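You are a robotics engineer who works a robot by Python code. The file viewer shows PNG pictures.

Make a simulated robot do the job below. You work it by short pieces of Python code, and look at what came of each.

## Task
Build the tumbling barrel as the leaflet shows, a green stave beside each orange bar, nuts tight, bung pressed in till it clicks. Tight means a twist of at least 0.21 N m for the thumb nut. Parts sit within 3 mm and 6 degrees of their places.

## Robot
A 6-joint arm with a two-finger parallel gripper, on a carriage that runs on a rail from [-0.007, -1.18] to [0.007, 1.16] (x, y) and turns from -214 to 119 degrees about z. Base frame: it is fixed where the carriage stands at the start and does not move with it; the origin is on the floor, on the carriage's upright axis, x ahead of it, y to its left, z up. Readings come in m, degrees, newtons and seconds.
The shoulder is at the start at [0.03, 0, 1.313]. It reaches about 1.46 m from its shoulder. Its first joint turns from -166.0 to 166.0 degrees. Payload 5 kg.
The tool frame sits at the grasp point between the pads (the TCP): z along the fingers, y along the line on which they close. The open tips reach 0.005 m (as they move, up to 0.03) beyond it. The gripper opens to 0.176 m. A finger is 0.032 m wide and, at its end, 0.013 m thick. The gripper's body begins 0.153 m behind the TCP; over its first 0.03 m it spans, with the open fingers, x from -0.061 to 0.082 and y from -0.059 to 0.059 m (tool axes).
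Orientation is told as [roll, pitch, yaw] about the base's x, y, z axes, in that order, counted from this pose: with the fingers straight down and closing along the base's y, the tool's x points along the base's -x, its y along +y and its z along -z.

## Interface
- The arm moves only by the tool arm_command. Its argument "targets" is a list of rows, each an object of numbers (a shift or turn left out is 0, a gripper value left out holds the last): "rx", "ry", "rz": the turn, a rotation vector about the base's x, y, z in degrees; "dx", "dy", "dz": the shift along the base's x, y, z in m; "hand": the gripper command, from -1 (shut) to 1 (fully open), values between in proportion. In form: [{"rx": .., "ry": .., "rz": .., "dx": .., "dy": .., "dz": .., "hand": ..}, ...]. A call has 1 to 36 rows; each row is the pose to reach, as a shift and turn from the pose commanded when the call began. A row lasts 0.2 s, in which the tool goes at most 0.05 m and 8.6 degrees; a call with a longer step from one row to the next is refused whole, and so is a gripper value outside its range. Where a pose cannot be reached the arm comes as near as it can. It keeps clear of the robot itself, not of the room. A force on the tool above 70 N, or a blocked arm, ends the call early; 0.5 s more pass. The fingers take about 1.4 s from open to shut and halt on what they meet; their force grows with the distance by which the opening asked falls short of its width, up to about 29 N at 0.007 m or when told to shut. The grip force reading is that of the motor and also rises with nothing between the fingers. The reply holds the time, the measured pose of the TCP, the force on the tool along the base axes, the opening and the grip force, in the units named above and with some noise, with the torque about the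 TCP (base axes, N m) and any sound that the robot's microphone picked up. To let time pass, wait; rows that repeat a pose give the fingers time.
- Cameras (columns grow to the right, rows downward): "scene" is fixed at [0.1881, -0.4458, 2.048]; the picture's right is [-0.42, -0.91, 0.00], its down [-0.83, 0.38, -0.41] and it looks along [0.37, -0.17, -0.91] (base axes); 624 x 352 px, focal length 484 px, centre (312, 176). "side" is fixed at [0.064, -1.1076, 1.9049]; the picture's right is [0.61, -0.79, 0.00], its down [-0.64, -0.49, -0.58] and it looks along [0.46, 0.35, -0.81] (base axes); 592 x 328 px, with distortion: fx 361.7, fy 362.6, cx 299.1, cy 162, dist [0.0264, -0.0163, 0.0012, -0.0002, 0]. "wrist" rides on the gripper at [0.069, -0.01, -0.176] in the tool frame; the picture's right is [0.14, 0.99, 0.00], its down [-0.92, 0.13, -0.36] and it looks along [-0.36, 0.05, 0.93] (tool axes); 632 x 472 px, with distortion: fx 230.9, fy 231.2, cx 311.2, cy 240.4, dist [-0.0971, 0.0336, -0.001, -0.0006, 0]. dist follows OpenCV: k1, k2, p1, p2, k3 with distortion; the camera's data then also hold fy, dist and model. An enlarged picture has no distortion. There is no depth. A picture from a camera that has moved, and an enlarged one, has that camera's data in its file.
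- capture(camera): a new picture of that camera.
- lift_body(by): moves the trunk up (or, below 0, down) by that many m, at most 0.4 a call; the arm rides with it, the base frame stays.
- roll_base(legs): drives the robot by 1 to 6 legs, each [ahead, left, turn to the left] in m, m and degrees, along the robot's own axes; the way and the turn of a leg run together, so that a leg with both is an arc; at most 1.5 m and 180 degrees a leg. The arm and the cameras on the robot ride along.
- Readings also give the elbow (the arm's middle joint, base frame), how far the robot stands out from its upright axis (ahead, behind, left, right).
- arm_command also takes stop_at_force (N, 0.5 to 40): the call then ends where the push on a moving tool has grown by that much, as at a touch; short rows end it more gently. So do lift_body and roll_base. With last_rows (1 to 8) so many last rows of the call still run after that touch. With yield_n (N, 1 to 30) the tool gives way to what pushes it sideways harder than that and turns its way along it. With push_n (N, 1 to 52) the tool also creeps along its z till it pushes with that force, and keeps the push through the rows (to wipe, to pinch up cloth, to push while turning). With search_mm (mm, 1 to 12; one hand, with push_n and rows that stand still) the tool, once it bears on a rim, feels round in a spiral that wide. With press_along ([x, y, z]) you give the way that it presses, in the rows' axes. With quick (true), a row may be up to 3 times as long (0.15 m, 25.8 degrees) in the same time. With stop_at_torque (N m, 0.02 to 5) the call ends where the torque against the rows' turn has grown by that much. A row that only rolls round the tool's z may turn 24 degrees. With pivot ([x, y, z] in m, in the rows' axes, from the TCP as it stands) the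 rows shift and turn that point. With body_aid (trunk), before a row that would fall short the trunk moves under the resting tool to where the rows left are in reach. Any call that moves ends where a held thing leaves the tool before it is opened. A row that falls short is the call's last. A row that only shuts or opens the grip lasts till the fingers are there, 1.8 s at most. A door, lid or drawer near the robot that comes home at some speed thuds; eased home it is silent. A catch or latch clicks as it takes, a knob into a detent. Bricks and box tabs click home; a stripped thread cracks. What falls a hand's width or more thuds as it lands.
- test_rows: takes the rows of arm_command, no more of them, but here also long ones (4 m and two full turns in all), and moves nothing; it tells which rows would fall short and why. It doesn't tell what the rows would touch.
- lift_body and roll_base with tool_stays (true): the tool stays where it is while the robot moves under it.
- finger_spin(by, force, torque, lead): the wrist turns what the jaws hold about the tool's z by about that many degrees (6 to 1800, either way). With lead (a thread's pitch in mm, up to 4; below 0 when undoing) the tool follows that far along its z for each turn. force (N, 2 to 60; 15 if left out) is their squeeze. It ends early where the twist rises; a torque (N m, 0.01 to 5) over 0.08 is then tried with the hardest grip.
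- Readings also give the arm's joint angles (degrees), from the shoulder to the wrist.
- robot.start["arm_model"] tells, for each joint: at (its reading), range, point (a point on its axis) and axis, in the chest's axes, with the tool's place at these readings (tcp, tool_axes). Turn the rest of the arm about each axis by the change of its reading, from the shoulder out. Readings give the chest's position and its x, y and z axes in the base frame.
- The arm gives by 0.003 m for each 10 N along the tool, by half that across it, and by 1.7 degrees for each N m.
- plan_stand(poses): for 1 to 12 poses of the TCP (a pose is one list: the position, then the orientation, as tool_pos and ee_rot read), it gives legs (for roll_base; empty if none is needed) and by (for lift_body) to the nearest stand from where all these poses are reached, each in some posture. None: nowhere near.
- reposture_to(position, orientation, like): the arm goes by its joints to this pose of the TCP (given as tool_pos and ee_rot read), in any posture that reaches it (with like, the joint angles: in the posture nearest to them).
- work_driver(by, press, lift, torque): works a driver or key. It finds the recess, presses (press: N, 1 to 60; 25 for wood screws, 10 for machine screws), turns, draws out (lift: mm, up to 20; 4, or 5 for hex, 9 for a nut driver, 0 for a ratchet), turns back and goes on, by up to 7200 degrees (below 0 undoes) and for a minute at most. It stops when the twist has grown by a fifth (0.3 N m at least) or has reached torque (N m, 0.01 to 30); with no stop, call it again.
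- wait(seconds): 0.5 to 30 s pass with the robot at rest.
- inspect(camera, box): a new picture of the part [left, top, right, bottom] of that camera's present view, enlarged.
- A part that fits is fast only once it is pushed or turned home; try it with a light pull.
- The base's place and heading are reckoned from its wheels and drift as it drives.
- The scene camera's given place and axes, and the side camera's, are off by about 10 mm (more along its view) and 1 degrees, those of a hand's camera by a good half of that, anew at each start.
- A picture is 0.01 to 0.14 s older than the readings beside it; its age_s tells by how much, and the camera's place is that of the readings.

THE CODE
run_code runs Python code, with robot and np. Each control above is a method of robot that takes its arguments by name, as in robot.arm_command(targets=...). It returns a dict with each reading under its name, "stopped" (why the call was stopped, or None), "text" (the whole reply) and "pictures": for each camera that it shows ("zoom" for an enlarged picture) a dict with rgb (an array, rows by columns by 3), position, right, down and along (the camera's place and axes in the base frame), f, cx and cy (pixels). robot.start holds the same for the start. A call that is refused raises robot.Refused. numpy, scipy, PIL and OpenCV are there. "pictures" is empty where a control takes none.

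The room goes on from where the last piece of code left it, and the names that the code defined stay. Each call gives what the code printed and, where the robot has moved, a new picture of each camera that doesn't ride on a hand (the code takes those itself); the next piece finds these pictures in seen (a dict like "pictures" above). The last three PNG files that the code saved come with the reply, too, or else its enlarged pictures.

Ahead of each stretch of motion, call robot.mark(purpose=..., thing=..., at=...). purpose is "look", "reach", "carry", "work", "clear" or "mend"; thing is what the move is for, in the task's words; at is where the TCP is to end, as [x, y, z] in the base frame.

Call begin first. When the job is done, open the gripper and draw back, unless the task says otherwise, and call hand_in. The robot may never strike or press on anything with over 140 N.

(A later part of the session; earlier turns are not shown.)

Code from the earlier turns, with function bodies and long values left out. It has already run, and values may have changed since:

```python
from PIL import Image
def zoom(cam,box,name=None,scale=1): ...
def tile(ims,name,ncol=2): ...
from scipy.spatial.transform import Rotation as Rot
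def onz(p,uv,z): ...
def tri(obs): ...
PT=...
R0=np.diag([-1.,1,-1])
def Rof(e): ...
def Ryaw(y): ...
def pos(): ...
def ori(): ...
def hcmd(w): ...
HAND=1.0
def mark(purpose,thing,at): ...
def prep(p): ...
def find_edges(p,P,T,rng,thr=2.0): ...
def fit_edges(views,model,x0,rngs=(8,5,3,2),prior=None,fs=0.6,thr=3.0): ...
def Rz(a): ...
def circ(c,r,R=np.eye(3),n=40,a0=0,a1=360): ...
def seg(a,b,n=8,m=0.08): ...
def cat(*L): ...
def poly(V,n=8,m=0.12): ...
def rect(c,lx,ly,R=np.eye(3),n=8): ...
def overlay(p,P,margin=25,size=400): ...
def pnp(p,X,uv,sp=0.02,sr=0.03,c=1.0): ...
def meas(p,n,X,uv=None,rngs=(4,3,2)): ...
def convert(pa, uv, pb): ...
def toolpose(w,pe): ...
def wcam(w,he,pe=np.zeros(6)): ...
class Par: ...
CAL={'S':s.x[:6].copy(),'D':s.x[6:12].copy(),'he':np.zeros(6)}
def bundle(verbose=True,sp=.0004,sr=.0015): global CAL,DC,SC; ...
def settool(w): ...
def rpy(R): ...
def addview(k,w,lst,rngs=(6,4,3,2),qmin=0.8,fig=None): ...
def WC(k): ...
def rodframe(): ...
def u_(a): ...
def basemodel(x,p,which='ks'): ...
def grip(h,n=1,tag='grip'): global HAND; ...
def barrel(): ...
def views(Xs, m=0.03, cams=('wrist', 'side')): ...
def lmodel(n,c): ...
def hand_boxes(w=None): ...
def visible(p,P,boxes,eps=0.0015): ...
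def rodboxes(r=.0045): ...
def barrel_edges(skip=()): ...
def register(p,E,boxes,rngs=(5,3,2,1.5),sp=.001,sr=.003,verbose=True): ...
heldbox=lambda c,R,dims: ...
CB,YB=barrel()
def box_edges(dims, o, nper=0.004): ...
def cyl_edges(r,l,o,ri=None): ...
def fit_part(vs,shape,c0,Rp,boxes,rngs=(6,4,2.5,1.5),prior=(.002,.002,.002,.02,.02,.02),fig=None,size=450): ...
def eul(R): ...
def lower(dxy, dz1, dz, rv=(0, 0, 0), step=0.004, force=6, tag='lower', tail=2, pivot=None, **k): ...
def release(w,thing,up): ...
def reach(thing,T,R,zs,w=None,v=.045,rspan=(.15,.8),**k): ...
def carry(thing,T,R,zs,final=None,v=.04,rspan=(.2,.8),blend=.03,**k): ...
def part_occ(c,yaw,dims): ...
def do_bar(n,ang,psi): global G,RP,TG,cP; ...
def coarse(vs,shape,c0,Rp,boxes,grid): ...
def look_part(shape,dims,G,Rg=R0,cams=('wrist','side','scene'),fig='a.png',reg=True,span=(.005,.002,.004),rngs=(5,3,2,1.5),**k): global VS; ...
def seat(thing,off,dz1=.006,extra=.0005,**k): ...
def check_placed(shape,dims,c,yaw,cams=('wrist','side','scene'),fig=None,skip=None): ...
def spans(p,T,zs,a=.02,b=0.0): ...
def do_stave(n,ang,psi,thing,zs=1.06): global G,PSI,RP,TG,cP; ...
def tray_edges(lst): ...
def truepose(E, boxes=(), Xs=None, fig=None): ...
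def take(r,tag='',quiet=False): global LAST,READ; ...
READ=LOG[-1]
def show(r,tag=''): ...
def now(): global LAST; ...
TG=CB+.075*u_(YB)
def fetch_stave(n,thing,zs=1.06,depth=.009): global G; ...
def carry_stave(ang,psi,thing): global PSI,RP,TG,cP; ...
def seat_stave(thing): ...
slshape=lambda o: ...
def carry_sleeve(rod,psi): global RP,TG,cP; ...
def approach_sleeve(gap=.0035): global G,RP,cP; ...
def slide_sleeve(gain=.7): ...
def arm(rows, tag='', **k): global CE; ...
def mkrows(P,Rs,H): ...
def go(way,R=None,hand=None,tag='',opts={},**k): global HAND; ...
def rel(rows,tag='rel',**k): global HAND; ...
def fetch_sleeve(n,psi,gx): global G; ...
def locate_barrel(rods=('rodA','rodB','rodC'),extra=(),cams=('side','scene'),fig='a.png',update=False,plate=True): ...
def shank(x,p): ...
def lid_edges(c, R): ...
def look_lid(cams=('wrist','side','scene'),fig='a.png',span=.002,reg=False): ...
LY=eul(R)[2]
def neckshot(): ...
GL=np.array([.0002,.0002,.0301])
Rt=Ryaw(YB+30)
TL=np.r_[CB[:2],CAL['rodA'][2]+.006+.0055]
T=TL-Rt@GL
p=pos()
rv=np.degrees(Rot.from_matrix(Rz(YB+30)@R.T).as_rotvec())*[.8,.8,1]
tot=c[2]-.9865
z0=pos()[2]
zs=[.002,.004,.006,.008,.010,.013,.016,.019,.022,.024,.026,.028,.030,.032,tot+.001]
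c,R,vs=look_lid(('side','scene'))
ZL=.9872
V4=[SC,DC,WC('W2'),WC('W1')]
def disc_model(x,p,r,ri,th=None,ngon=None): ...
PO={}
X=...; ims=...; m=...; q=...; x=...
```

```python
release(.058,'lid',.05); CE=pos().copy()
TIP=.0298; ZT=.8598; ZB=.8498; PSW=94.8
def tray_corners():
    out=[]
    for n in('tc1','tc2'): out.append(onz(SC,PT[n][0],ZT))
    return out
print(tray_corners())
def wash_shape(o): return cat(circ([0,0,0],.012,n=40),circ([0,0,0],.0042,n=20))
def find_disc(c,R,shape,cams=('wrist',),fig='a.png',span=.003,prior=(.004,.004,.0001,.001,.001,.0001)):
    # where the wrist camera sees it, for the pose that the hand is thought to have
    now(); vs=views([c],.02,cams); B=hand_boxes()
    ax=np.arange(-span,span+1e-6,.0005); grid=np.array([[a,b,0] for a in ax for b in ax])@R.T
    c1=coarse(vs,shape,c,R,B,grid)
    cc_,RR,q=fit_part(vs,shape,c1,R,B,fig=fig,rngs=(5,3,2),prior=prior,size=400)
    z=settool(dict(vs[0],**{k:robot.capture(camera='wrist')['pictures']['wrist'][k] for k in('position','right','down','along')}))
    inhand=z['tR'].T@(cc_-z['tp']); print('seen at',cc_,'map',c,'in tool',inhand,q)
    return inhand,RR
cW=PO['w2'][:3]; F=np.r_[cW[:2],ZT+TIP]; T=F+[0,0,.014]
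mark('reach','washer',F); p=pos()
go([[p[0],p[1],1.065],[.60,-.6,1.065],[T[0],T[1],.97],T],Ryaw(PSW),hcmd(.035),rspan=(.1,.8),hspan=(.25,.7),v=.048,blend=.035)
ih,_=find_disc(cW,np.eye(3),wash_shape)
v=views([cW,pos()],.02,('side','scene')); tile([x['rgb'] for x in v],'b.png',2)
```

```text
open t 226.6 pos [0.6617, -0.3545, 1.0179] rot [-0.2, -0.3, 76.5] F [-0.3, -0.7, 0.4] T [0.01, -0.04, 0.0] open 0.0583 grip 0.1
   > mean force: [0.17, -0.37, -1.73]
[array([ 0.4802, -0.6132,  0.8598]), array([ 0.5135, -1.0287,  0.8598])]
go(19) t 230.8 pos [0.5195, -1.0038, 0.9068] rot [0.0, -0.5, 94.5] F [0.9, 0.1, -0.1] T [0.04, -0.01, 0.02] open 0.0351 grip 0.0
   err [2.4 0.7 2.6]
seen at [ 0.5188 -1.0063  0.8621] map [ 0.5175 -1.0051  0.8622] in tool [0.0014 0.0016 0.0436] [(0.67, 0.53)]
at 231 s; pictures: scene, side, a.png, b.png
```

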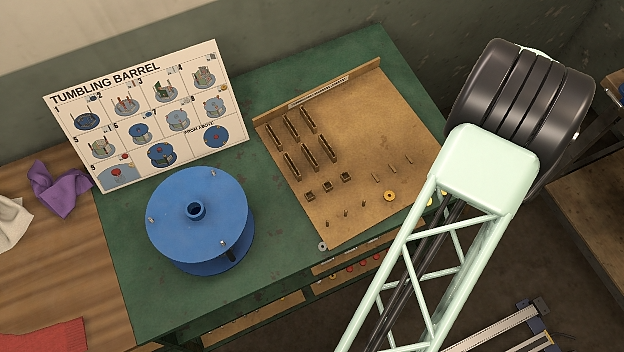

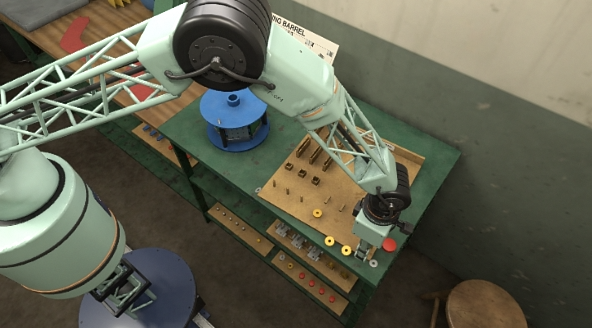

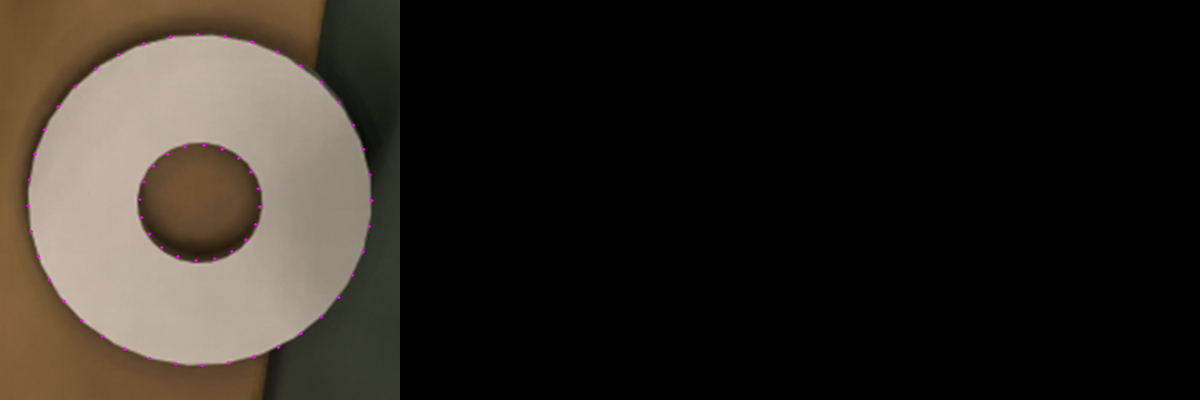

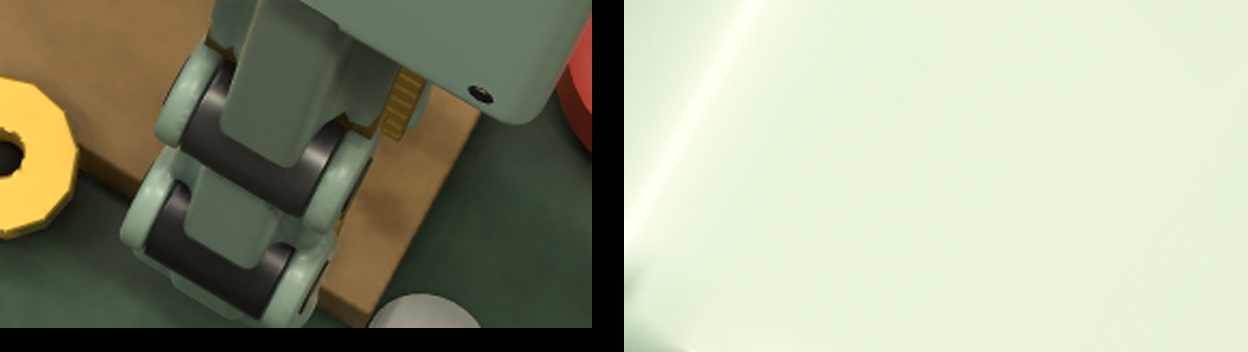

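```python
def down_to(ih,want,Rt=None,slack=.001,k=.6):
    # move so that a thing seen at ih (tool frame) comes to lie at want
    d=ori()@(np.array(ih)-want+[0,0,-slack])+k*(pos()-CE)
    rv=np.zeros(3) if Rt is None else np.degrees(Rot.from_matrix(Rt@ori().T).as_rotvec())
    z=ori()[:,2]; dz=z*np.dot(d,z); dl=d-dz
    return rel([np.r_[dl*a+dz*b,rv*a] for a,b in((.7,.3),(1,.65),(1,.9),(1,1))],tag='down')
WT=.0025
down_to(ih,[0,0,TIP-WT],Ryaw(PSW),slack=.0005)
r=rel([[0,0,0]]*2,push_n=3,tag='touch')
def handshot(): return zoom('wrist',[265,175,375,255])['rgb']
ims=[handshot()]
grip(hcmd(.020)); now(); ims.append(handshot()); tile(ims,'a.png',2)
```

```text
down t 232.0 pos [0.5188, -1.0054, 0.8892] rot [0.0, -0.3, 95.0] F [-0.4, 0.0, -0.2] T [0.0, 0.01, 0.02] open 0.0351 grip 0.1
   err [ 0.4  0.7 -0.4]
touch t 232.6 pos [0.5183, -1.0056, 0.8896] rot [-0.1, -0.2, 95.0] F [-1.0, -0.1, 4.5] T [-0.05, -0.12, -0.03] open 0.0351 grip 0.1
   > mean force: [-0.19, 0.45, 1.73]
grip t 233.4 pos [0.5203, -1.0057, 0.8896] rot [0.1, -0.3, 95.0] F [1.0, 0.9, 4.7] T [-0.01, -0.13, 0.03] open 0.0204 grip 0.3
   > mean force: [0.78, 0.56, 4.19]
at 234 s; pictures: scene, side, a.png
```

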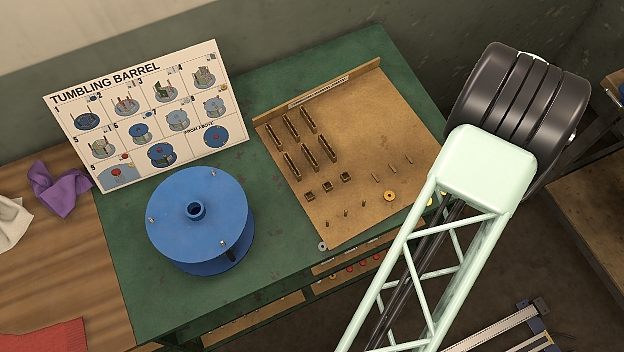

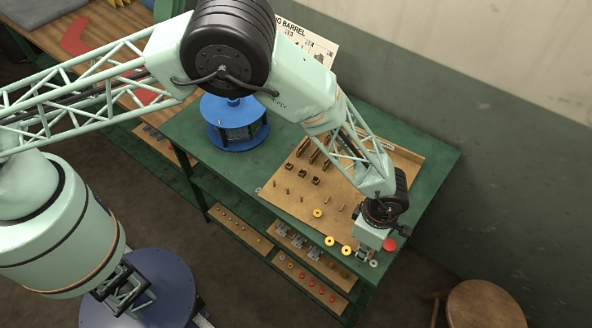

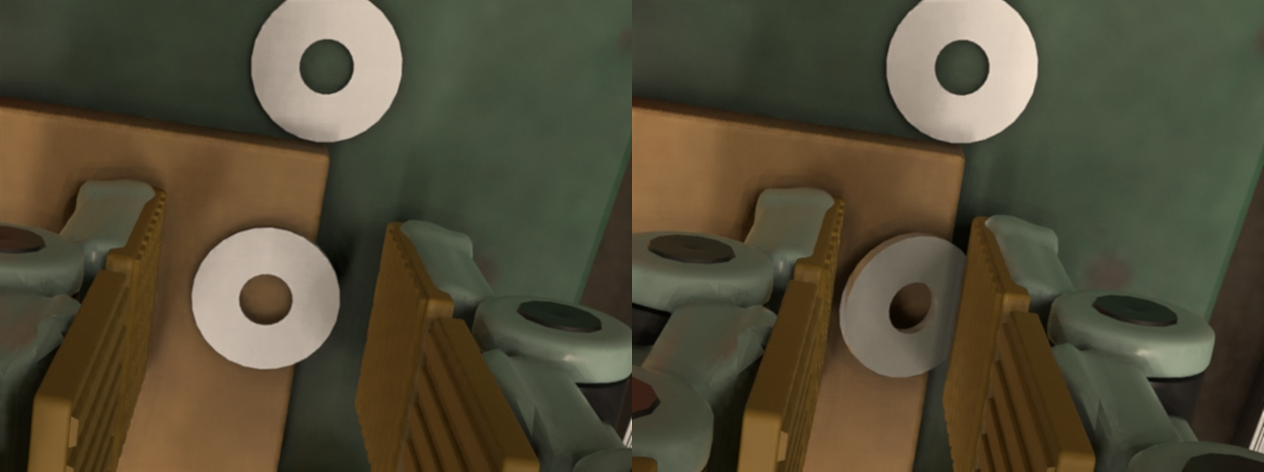

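```python
vs=views([cW],.016,('wrist','side')); best=None
for ty in(-.3,-.5,-.7):
  for dz in(0,.002,.004):
    for dx in(-.001,.001,.003):
        R_=Rot.from_rotvec([0,ty,0]).as_matrix()
        c_,RR,q=fit_part(vs[:1],wash_shape,cW+[dx,0,dz],R_,hand_boxes(.022),rngs=(10,6,3,2),prior=(.004,.004,.004,.3,.3,.0001))
        if best is None or q[0][0]>best[0]: best=(q[0][0],c_,RR,q)
_,c_,RR,q=best; print(c_,eul(RR),q,'in tool',ori().T@(c_-pos()),pos())
P=c_+wash_shape(0)[0]@RR.T
tile([overlay(p,P,margin=90,size=700) for p in vs],'a.png',2)
```

```text
[ 0.5167 -1.0046  0.8617] [  2.2418 -25.6618  -0.8212] [(0.57, 0.28)] in tool [-0.0006  0.0028  0.027 ] [ 0.5196 -1.0049  0.8886]
at 234 s; pictures: a.png
```

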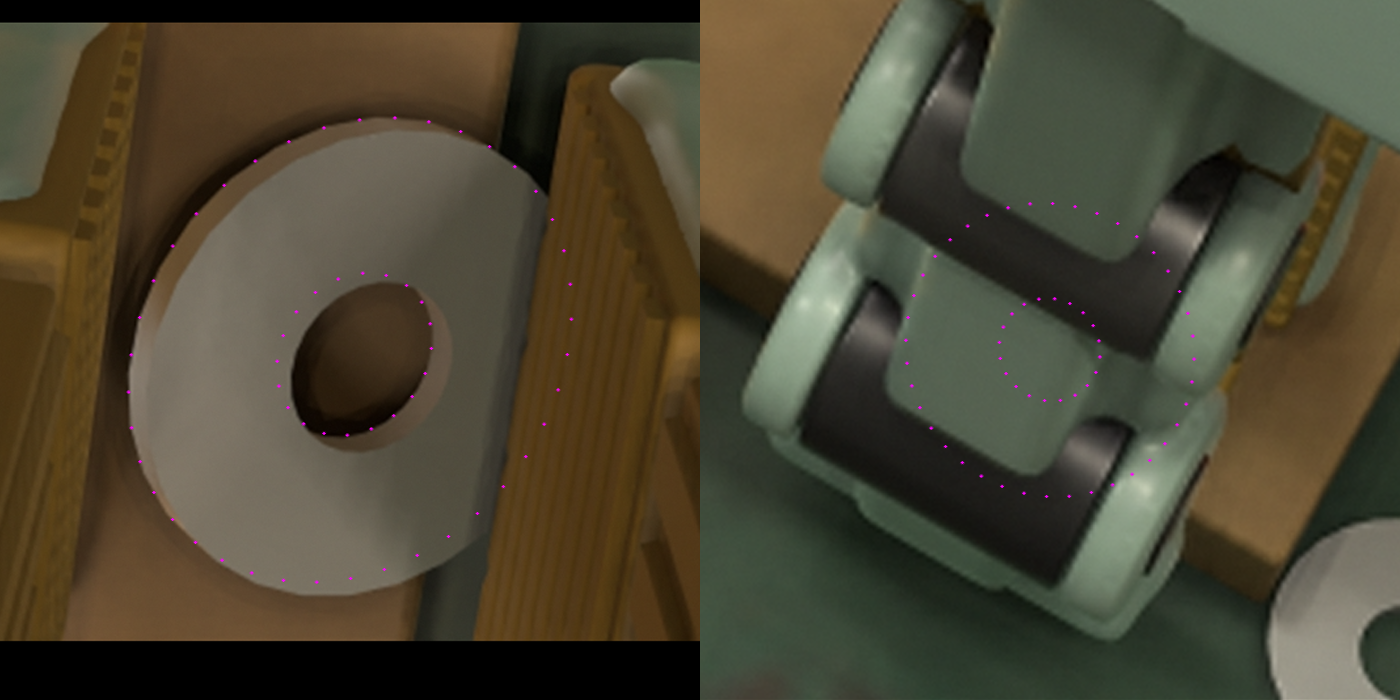

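```python
def tiltR(R,axis_deg,ang): return Rot.from_rotvec(u_(axis_deg)*np.radians(ang)).as_matrix()@R
Rt=tiltR(Ryaw(PSW),PSW,-10)
cM=cW-[0,0,WT/2]; F=cM-Rt@[0,0,.0248]; T=F+[0,0,.013]
mark('mend','washer',F)
rv=np.degrees(Rot.from_matrix(Rt@ori().T).as_rotvec()); d=T-CE; h0=HAND; h1=hcmd(.035)
rel([[0,0,.003,0,0,0,h0],[0,0,.007,0,0,0,h0],np.r_[d[0]*.3,d[1]*.3,.011,rv*.3,h1],np.r_[d*[.7,.7,1],rv*.7,h1],np.r_[d,rv,h1]])
ih,_=find_disc(cW,np.eye(3),wash_shape,span=.005); Image.fromarray(handshot()).save('b.png')
```

```text
rel t 235.0 pos [0.514, -1.0074, 0.8964] rot [-9.9, -0.2, 95.1] F [-0.8, -0.2, 0.1] T [0.03, 0.04, -0.01] open 0.0353 grip 0.0
   err [ 0.5 -1.5 -0.8]
seen at [ 0.5165 -1.0063  0.8621] map [ 0.5175 -1.0051  0.8622] in tool [-0.      0.0032  0.0365] [(0.67, 0.58)]
at 235 s; pictures: scene, side, a.png, b.png
```

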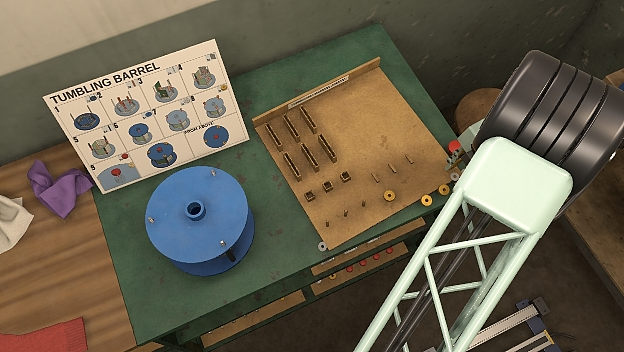

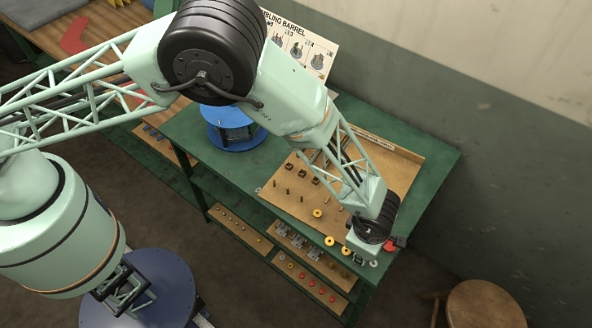

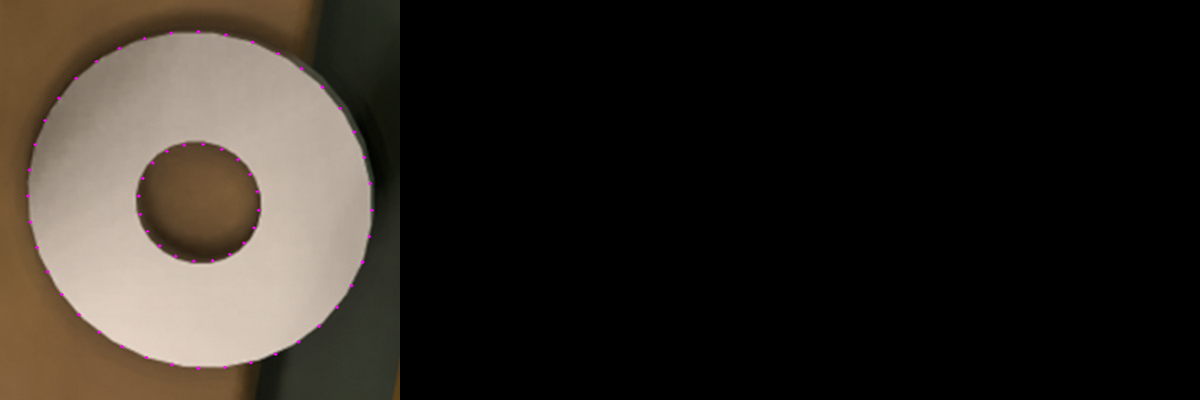

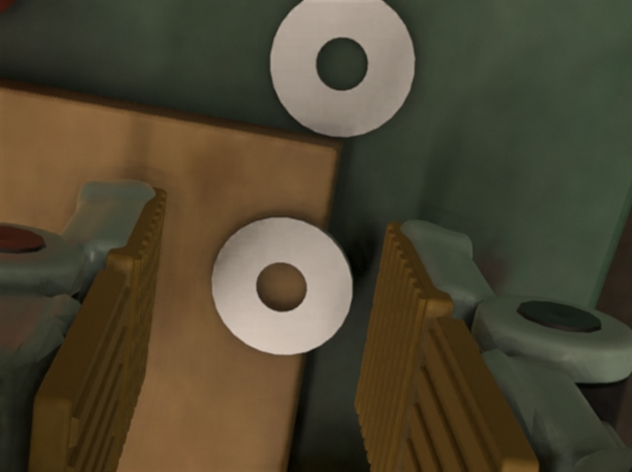

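```python
down_to(ih,[0,0,.0236],None,slack=0)
r=rel([[0,0,0]]*2,push_n=2,tag='touch')
ims=[handshot()]
grip(hcmd(.0195)); now(); ims.append(handshot()); tile(ims,'a.png',2)
```

```text
down t 236.0 pos [0.5111, -1.0069, 0.8839] rot [-10.0, -0.4, 95.1] F [-1.0, 1.5, 5.4] T [-0.02, -0.11, 0.0] open 0.0353 grip 0.1
   err [-0.9 -0.4  0.3]
touch t 236.6 pos [0.5111, -1.0069, 0.8839] rot [-10.1, -0.4, 95.2] F [-1.1, -0.1, 3.3] T [-0.01, -0.09, 0.0] open 0.0353 grip 0.0
   > mean force: [-0.63, 0.83, 3.11]
grip t 237.4 pos [0.5131, -1.008, 0.8882] rot [-10.2, -0.4, 94.7] F [-0.7, 0.2, 8.2] T [0.06, -0.08, 0.01] open 0.0201 grip 2.4
   > mean force: [0.08, 0.3, 4.86]
at 237 s; pictures: scene, side, a.png
```

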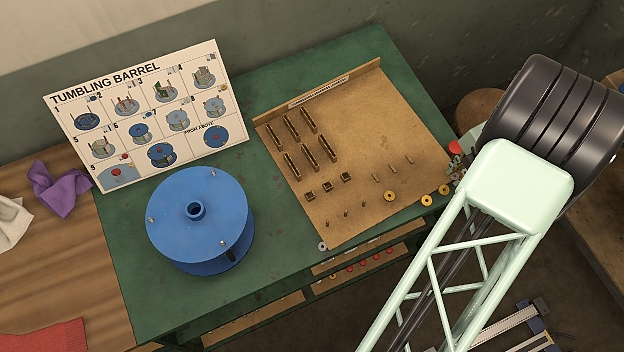

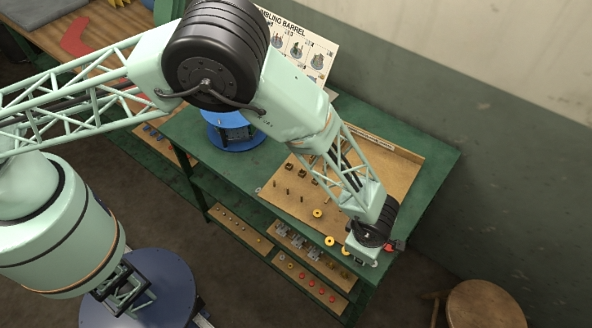

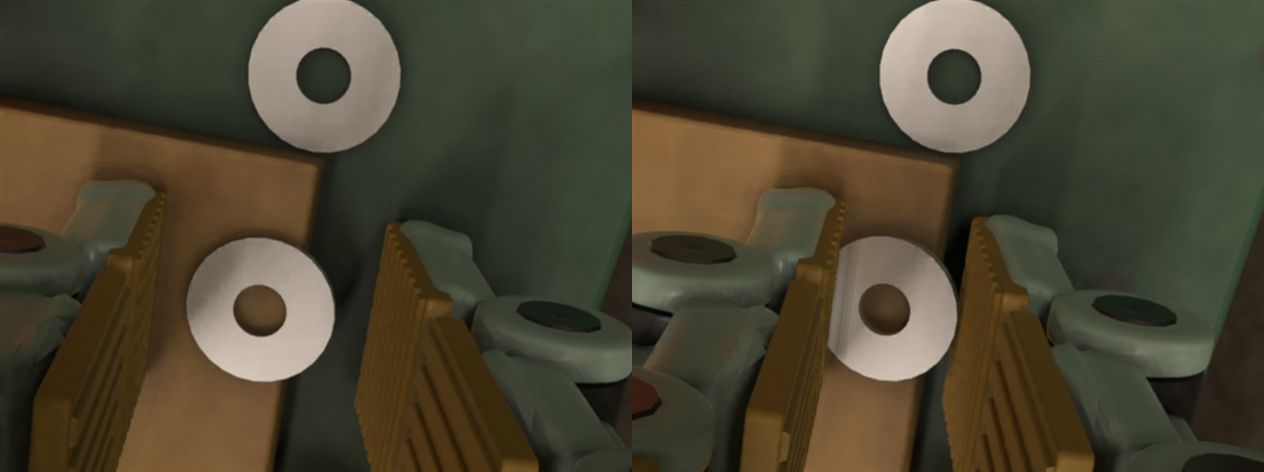

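```python
mark('mend','washer',pos()-[0,0,.003]); h0=HAND; h1=hcmd(.033)
rv=u_(PSW)*-2
rel([[0,0,.004,0,0,0,h0],[0,0,.007,0,0,0,h0],np.r_[-.002,0,.007,rv,h1]])
ih,_=find_disc(cW,np.eye(3),wash_shape,span=.005,fig=None)
down_to(ih,[0,-.0008,.0232],None,slack=0)
r=rel([[0,0,0]]*2,push_n=4,tag='touch')
ims=[handshot()]
grip(hcmd(.0225)); now(); ims.append(handshot()); tile(ims,'a.png',2)
```

```text
rel t 238.8 pos [0.512, -1.0088, 0.8929] rot [-10.1, -0.5, 94.1] F [-1.0, -0.3, -0.2] T [0.02, 0.01, 0.03] open 0.0333 grip 0.1
   err [ 2.5 -1.4  1. ]
seen at [ 0.5205 -1.0061  0.8621] map [ 0.5175 -1.0051  0.8622] in tool [-0.0013 -0.0028  0.0314] [(0.67, 0.51)]
down t 240.0 pos [0.5155, -1.0068, 0.8865] rot [-10.2, -0.4, 94.1] F [-0.6, 0.2, 0.4] T [-0.02, -0.06, 0.04] open 0.0333 grip 0.1
   err [1.1 0.1 0.7]
touch t 240.3 pos [0.5155, -1.0067, 0.8865] rot [-10.2, -0.4, 94.1] F [0.7, -0.7, 1.1] T [0.0, -0.05, 0.01] open 0.0333 grip 0.0
   > out of reach, approached as far as the arm can: row 1 (row 1: joint 6 at its end (1 is at the shoulder); short by 0.0 m and 0.0 degrees)
grip t 240.9 pos [0.5154, -1.0065, 0.8868] rot [-10.2, -0.4, 94.1] F [0.4, 1.0, 0.6] T [0.01, 0.0, 0.03] open 0.0243 grip 3.7
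   > mean force: [-0.22, 0.14, 0.96]
at 241 s; pictures: scene, side, a.png
```

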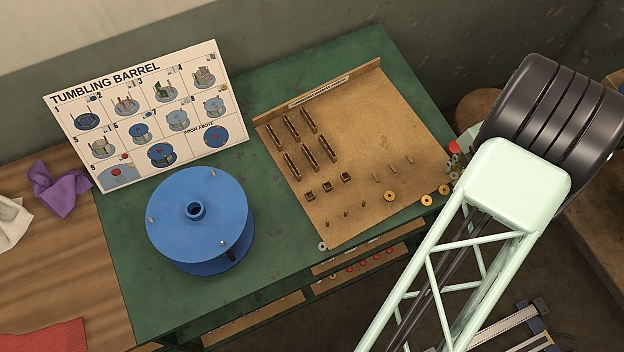

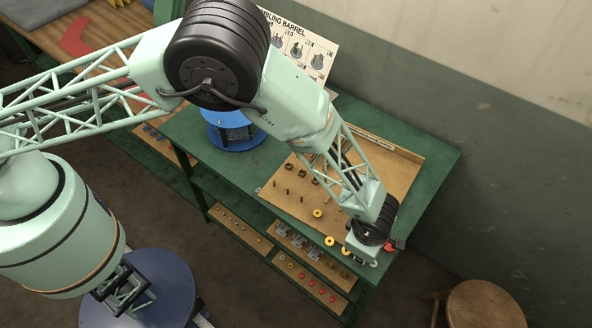

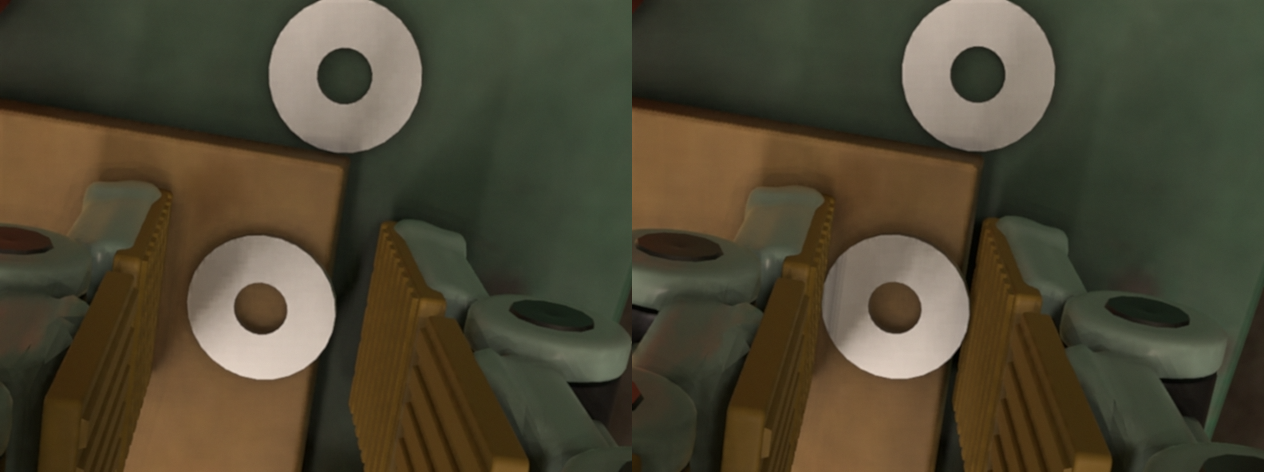

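```python
print(READ['joint angles'])
rv=-ori()[:,2]*-3.0
mark('reach','washer',pos()-[0,0,.002])
rel([np.r_[0,0,-.0012,rv*.6],np.r_[0,0,-.0025,rv],np.r_[0,0,-.0025,rv],np.r_[0,0,-.0025,rv]],tag='press'); print(READ['joint angles'])
ims=[handshot()]; tile(ims,'a.png',2)
```

```text
[59.7, 59.8, 0.0, 90.8, 21.1, 26.8, -172.6]
press t 241.8 pos [0.516, -1.0071, 0.8865] rot [-11.2, -0.7, 92.0] F [-0.8, -0.5, 6.4] T [-0.09, -0.01, 0.05] open 0.0243 grip 4.1
   > mean force: [-1.19, 0.13, 4.96]
   err [ 0.2 -0.1  3.9]
[60.0, 59.8, 0.0, 91.1, 23.4, 26.4, -172.7]
at 242 s; pictures: scene, side, a.png
```

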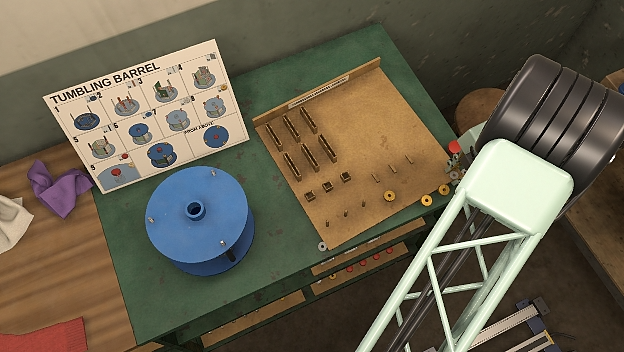

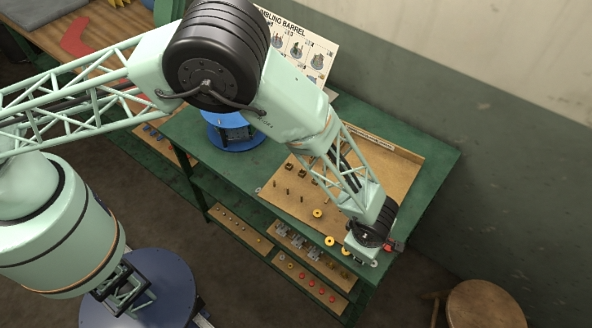

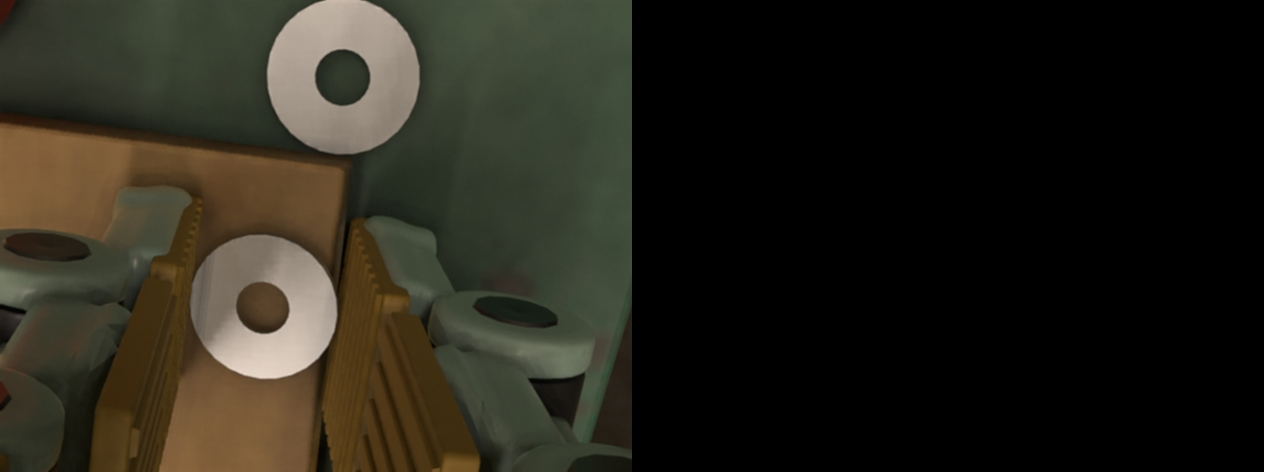

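```python
mark('carry','washer',CAL['rodB']+[0,0,.008])
rv=np.array([0,0,-4.0])
rel([np.r_[0,0,.003,rv*0],np.r_[0,0,.007,rv*.3],np.r_[0,0,.012,rv*.7],np.r_[0,0,.016,rv]],tag='lift'); print(READ['joint angles'])
def wash_shape(o): return cat(circ([0,0,0],.012,n=40),circ([0,0,0],.00425,n=20))
def held_disc(shape,g,tilts,fig='a.png',prior=(.003,.003,.003,.15,.15,.0001),cams=('wrist',)):
    # pose of a held disc's top in the tool frame
    now(); vs=views([pos()+ori()@g],.018,cams); z=settool(robot.capture(camera='wrist')['pictures']['wrist']); tp,tR=z['tp'],z['tR']; best=None
    for Rg in tilts:
        c0=tp+tR@g; ax=np.arange(-.003,.0031,.0005); grid=np.array([[a,b,0] for a in ax for b in ax])@tR.T
        B=hand_boxes(READ['opening']+.003); c1=coarse(vs,shape,c0,tR@Rg,B,grid)
        c_,RR,q=fit_part(vs,shape,c1,tR@Rg,B,rngs=(6,4,2.5),prior=prior)
        if best is None or q[0][0]>best[0]: best=(q[0][0],c_,RR,q)
    _,c_,RR,q=best; gi=tR.T@(c_-tp); n=tR.T@RR[:,2]
    print('held at',gi,'normal in tool',n,'world',c_,'tilt',np.degrees(RR[:2,2]),q)
    if fig: tile([overlay(p,c_+shape(0)[0]@RR.T,margin=70,size=500) for p in vs],fig,3)
    return gi,tR.T@RR
GW,RW=held_disc(wash_shape,np.array([0,0,.024]),[ori().T])
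```

```text
lift t 243.1 pos [0.5167, -1.0069, 0.9] rot [-11.9, -0.7, 87.9] F [0.5, -0.5, -0.3] T [0.06, 0.01, -0.01] open 0.0243 grip 2.7
   err [-0.   0.5 -0.3]
[60.1, 58.5, 0.0, 92.4, 25.0, 25.6, -170.4]
held at [-0.0002  0.0001  0.0242] normal in tool [-0.009  -0.1984 -0.9801] world [ 0.5201 -1.0049  0.8763] tilt [-0.4958  0.1994] [(0.7, 0.5)]
at 243 s; pictures: scene, side, a.png
```

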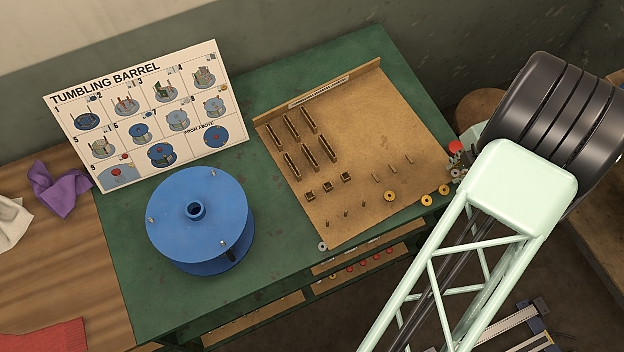

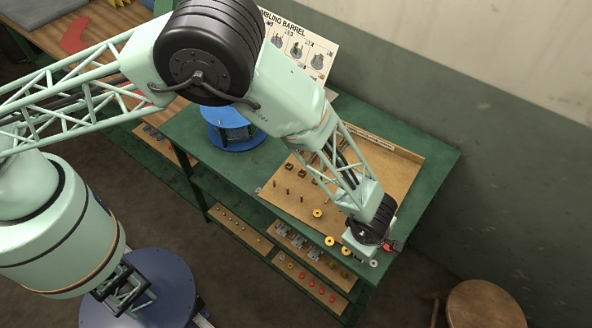

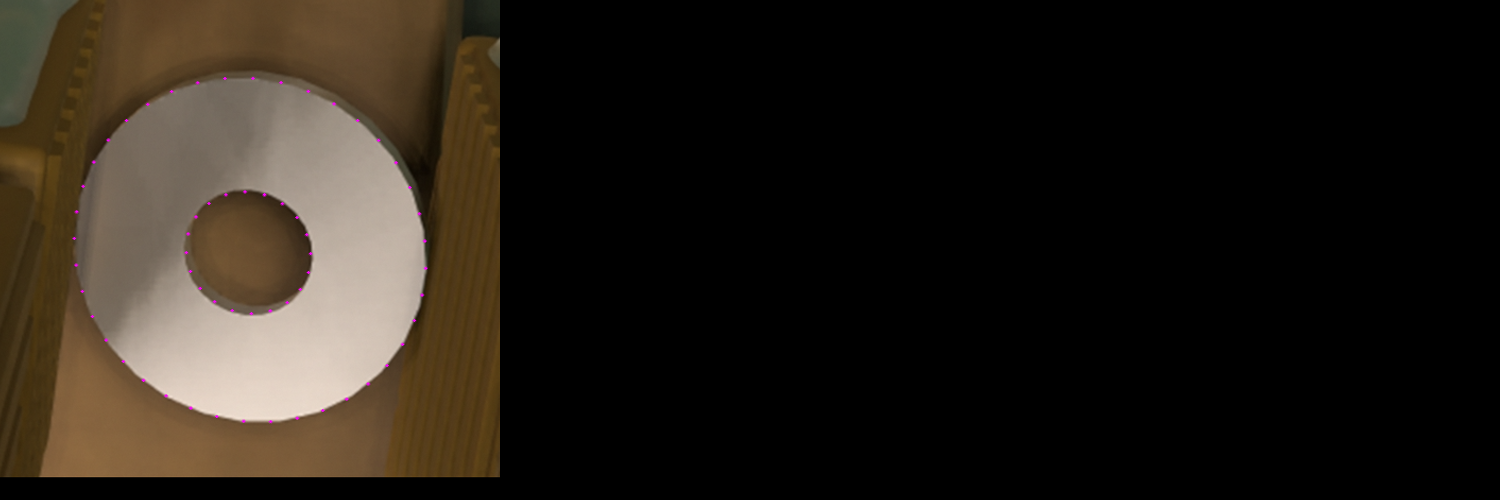

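```python
def level_R(Rg,psi):
    # hand orientation that makes the held disc level, with the closing line's heading at psi
    n=Rg[:,2]; R=Ryaw(psi); a=R@n; ax=np.cross(a,[0,0,1]); s_=np.linalg.norm(ax)
    return Rot.from_rotvec(ax/max(s_,1e-9)*np.arctan2(s_,a[2])).as_matrix()@R
def carry_disc(thing,rod,GW,RW,psi,th,way,gap=.005,v=.032,final=0):
    global TG
    TG=CAL[rod].copy(); Rt=level_R(RW,psi); T=TG+[0,0,th+gap]-Rt@GW
    mark('carry',thing,T-[0,0,gap+final]); p=pos(); zs=T[2]+.028
    go([np.r_[p[:2],p[2]+.04]]+[np.r_[w,zs] for w in way]+[np.r_[T[:2],zs],T],Rt,rspan=(.1,.8),v=v,blend=.025); print('at',pos(),'want',T)
def rod_vs_disc(shape,GW,RW,rod,th,fig='a.png'):
    # the disc's bore against the rod's top, from the fixed cameras and the wrist camera
    now(); c0=pos()+ori()@GW; Rp=ori()@RW; vs=views([c0,CAL[rod]],.02,('wrist','side','scene')); B=hand_boxes(READ['opening']+.002)
    # wrist view: set it right on the lid's rim and neck
    cl=np.r_[CB[:2],ZL]; big=views([cl+.12*u_(a) for a in range(0,360,30)],.005,('wrist',))[0]
    E=cat(circ(cl,.1198,n=120),circ(cl+[0,0,.025],.022,n=30),circ(cl+[0,0,.025],.0158,n=30),*[circ(CAL[n],.003,n=24) for n in RODS_FREE if n!=rod])
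    hb=(c0,Rp,np.array([-.016,-.016,-th]),np.array([.016,.016,0]))
    cam,_=register(big,E,B+[hb],rngs=(5,3,2,1.5),sp=.001,sr=.002); vs[0].update({k_:cam[k_] for k_ in('position','right','down','along')})
    ax=np.arange(-.0025,.0026,.0005); grid=np.array([[a,b,c] for a in ax for b in ax for c in(-.0015,0,.0015)])
    c1=coarse(vs,shape,c0,Rp,B,grid)
    c,R,q=fit_part(vs,shape,c1,Rp,B,rngs=(4,3,2,1.5),prior=(.002,.002,.002,.05,.05,.05 if shape is not wash_shape else .0001))
    tile([overlay(p,np.vstack([c+shape((np.array(p['position'])-c)@R)[0]@R.T,circ(CAL[rod],.003,n=12)[0]]),margin=50,size=500) for p in vs],fig,3)
    foot=c-R[:,2]*th; print('disc top',c,'pred',c0,'tilt',np.degrees(R[:2,2]),q,'foot off',foot-CAL[rod]); return foot,R
RODS_FREE=['rodA','rodB','rodC']
carry_disc('washer','rodB',GW,RW,80,WT,[[.69,-.56]],final=.016)
if READ['opening']>.023: foot,RP=rod_vs_disc(wash_shape,GW,RW,'rodB',WT)
```

```text
go(25) t 248.5 pos [0.7319, -0.4259, 1.0372] rot [-11.2, -1.2, 80.3] F [0.1, -0.3, -0.5] T [-0.04, -0.01, -0.03] open 0.0243 grip 3.0
   err [-2.2 -0.3 -1.4]
at [ 0.7321 -0.4261  1.0372] want [ 0.7343 -0.4258  1.0386]
register [ 0.0004  0.0001 -0.001  -0.0008  0.0001 -0.0001] 68 0.94 0.3
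disc top [ 0.7372 -0.4271  1.0134] pred [ 0.7368 -0.4264  1.0134] tilt [0.4117 0.3637] [(0.63, 0.45), (0.87, 0.35)] foot off [-0.0018 -0.0008  0.0036]
at 248 s; pictures: scene, side, a.png
```

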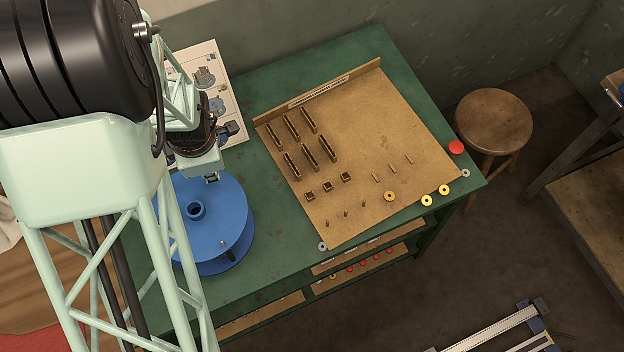

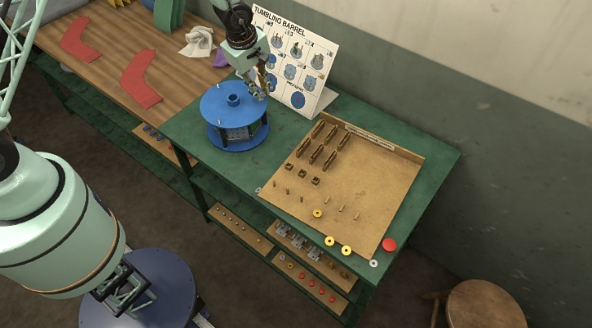

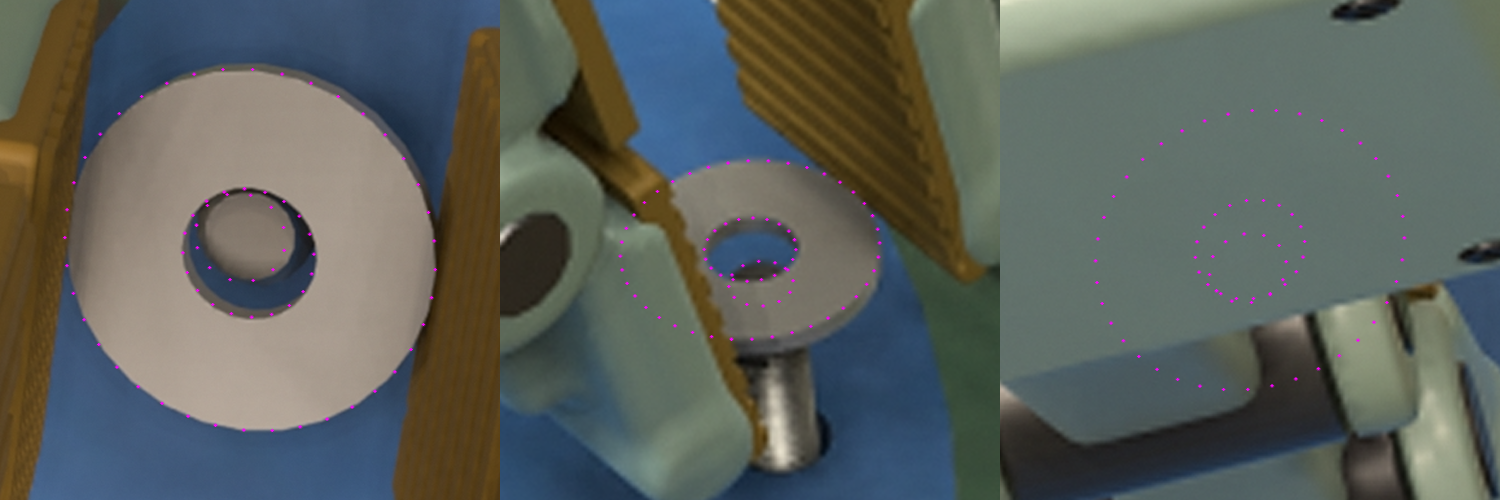

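```python
def nudge(d):
    d=np.array(d); return rel([d*.6,d,d],tag='nudge')
nudge([.0013,.0007,-.0013])
foot,RP=rod_vs_disc(wash_shape,GW,RW,'rodB',WT)
```

```text
nudge t 249.4 pos [0.7351, -0.4245, 1.0351] rot [-11.2, -1.2, 80.3] F [-0.2, 0.9, 0.7] T [-0.02, -0.02, -0.02] open 0.0243 grip 3.1
   err [ 0.4  1.1 -1.7]
register [ 0.0001 -0.0007 -0.0003 -0.0013  0.0007 -0.0004] 68 0.99 0.25
disc top [ 0.7399 -0.4254  1.012 ] pred [ 0.7399 -0.4243  1.0113] tilt [-0.4242  0.745 ] [(0.67, 0.48), (0.87, 0.55)] foot off [0.0009 0.0009 0.0022]
at 249 s; pictures: scene, side, a.png
```

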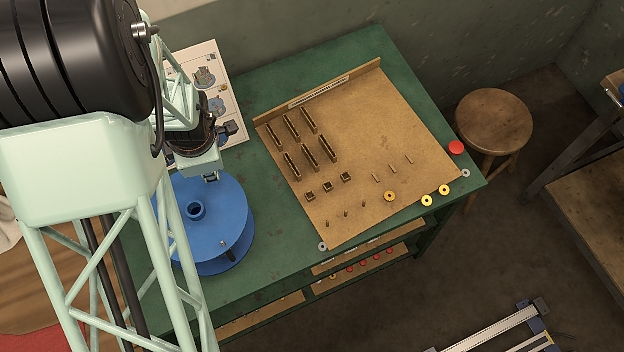

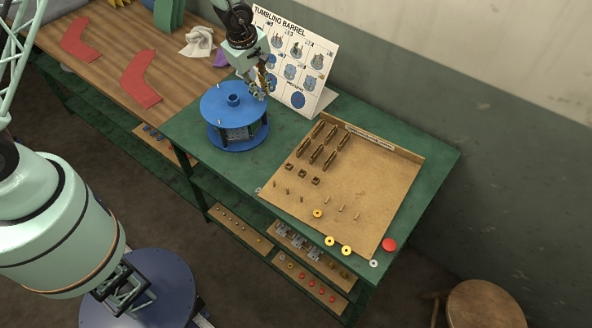

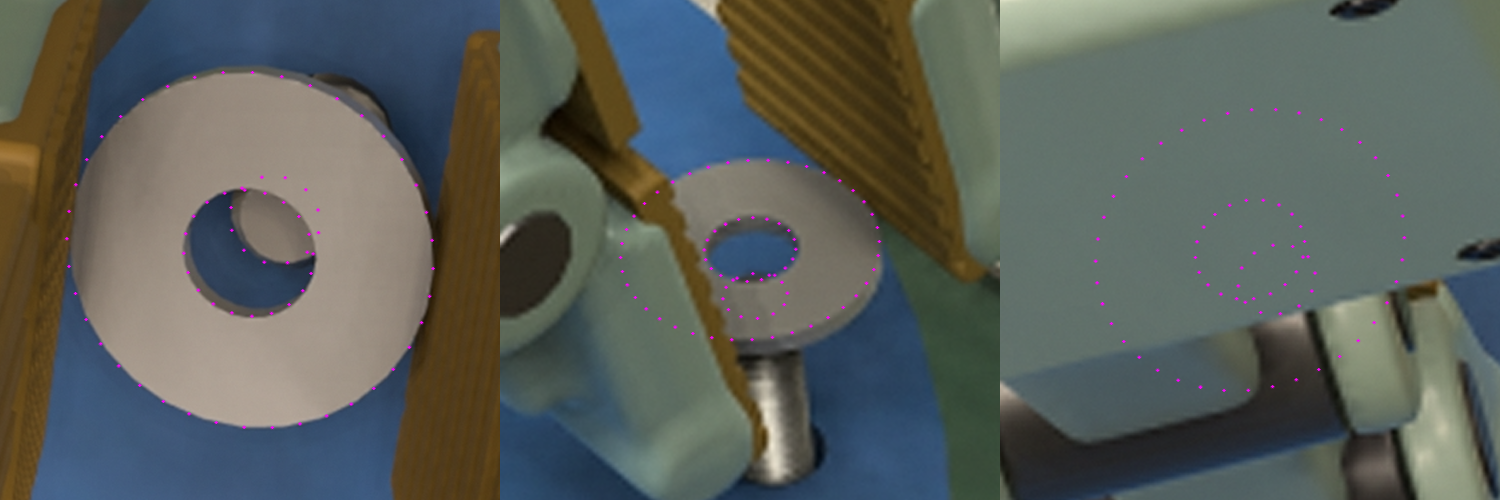

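```python
tot=foot[2]-ZL-.0045; z0=pos()[2]
zs=[.001,.002,.0035,.005,.008,.011,.014,tot-.002,tot]
rel([[-.0002,-.0002,-z] for z in zs],stop_at_force=4,tag='lower'); print('went',z0-pos()[2],'of',tot)
v=views([CAL['rodB'],CAL['rodB']-[0,0,.02]],.02,('wrist','side')); tile([x['rgb'] for x in v],'a.png',2)
```

```text
lower t 250.7 pos [0.7356, -0.4268, 1.0324] rot [-11.2, -1.2, 80.3] F [-0.3, 0.4, 0.1] T [0.02, -0.05, 0.04] open 0.0227 grip 0.1
   > stopped in row 5: the held thing left the tool; the commanded pose is now the measured one
went 0.003360076833691883 of 0.017838502695264383
at 251 s; pictures: scene, side, a.png
```

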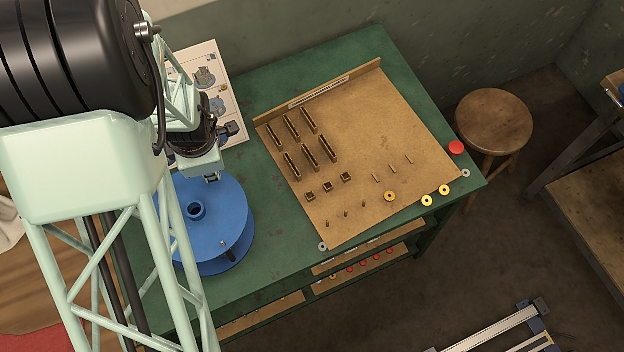

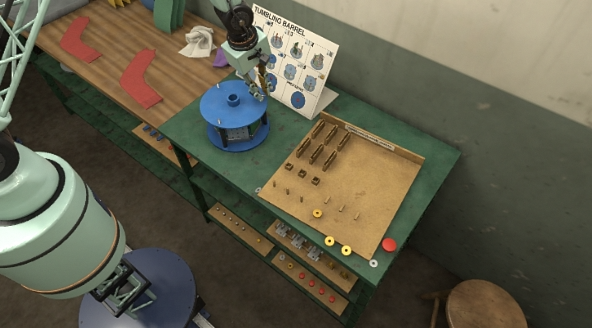

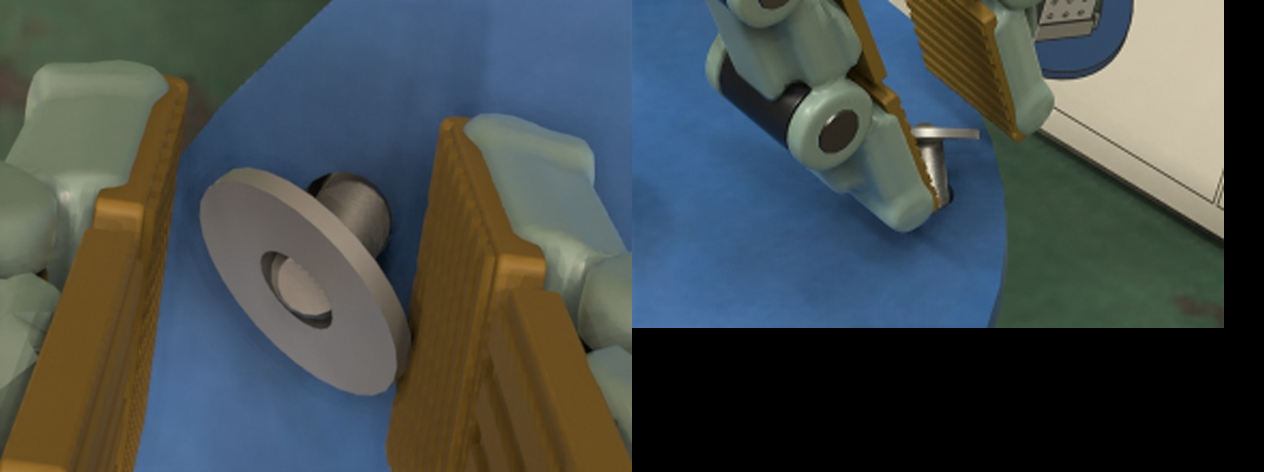

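```python
now(); cR=CAL['rodB']; vs=views([cR],.014,('wrist','side')); 
cl=np.r_[CB[:2],ZL]; big=views([cl+.12*u_(a) for a in range(0,360,30)],.005,('wrist',))[0]
E=cat(circ(cl,.1198,n=120),circ(cl+[0,0,.025],.022,n=30),circ(cl+[0,0,.025],.0158,n=30))
cam,_=register(big,E,hand_boxes(),rngs=(5,3,2,1.5),sp=.001,sr=.002); vs[0].update({k_:cam[k_] for k_ in('position','right','down','along')})
best=None
for az in(20,35,50,65):
  for tl in(35,45,55):
    R_=Rot.from_rotvec(np.radians(tl)*u_(az+90)).as_matrix()
    for dz in(0,.002):
        c_,RR,q=fit_part(vs[:1],wash_shape,cR+[0,0,dz]+.001*u_(az),R_,[],rngs=(14,8,4,2.5),prior=(.003,.003,.003,.3,.3,.3))
        if best is None or q[0][0]>best[0]: best=(q[0][0],c_,RR,q)
_,c_,RR,q=best; n=RR[:,2]; print(c_-cR,'tilt',np.degrees(np.arccos(n[2])),'toward',np.degrees(np.arctan2(n[1],n[0])),q)
P=np.vstack([c_+wash_shape(0)[0]@RR.T,c_-n*WT+circ([0,0,0],.012,n=40)[0]@RR.T]); L=(P-pos())@ori(); print('tool y range',L[:,1].min(),L[:,1].max(),'z at those',L[L[:,1].argmin()],L[L[:,1].argmax()])
tile([overlay(p,np.vstack([P[:60],circ(cR,.003,n=12)[0]]),margin=60,size=700) for p in vs],'a.png',2)
```

```text
register [ 0.0001 -0.0013  0.0001 -0.001   0.0001  0.0001] 42 1.0 0.16
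[ 0.0008  0.0008 -0.    ] tilt 45.71560657872275 toward 37.49767398581695 [(0.82, 0.24)]
tool y range -0.008745557790069854 0.011750712176676597 z at those [ 0.005  -0.0087  0.0296] [-0.0047  0.0118  0.0214]
at 251 s; pictures: a.png
```

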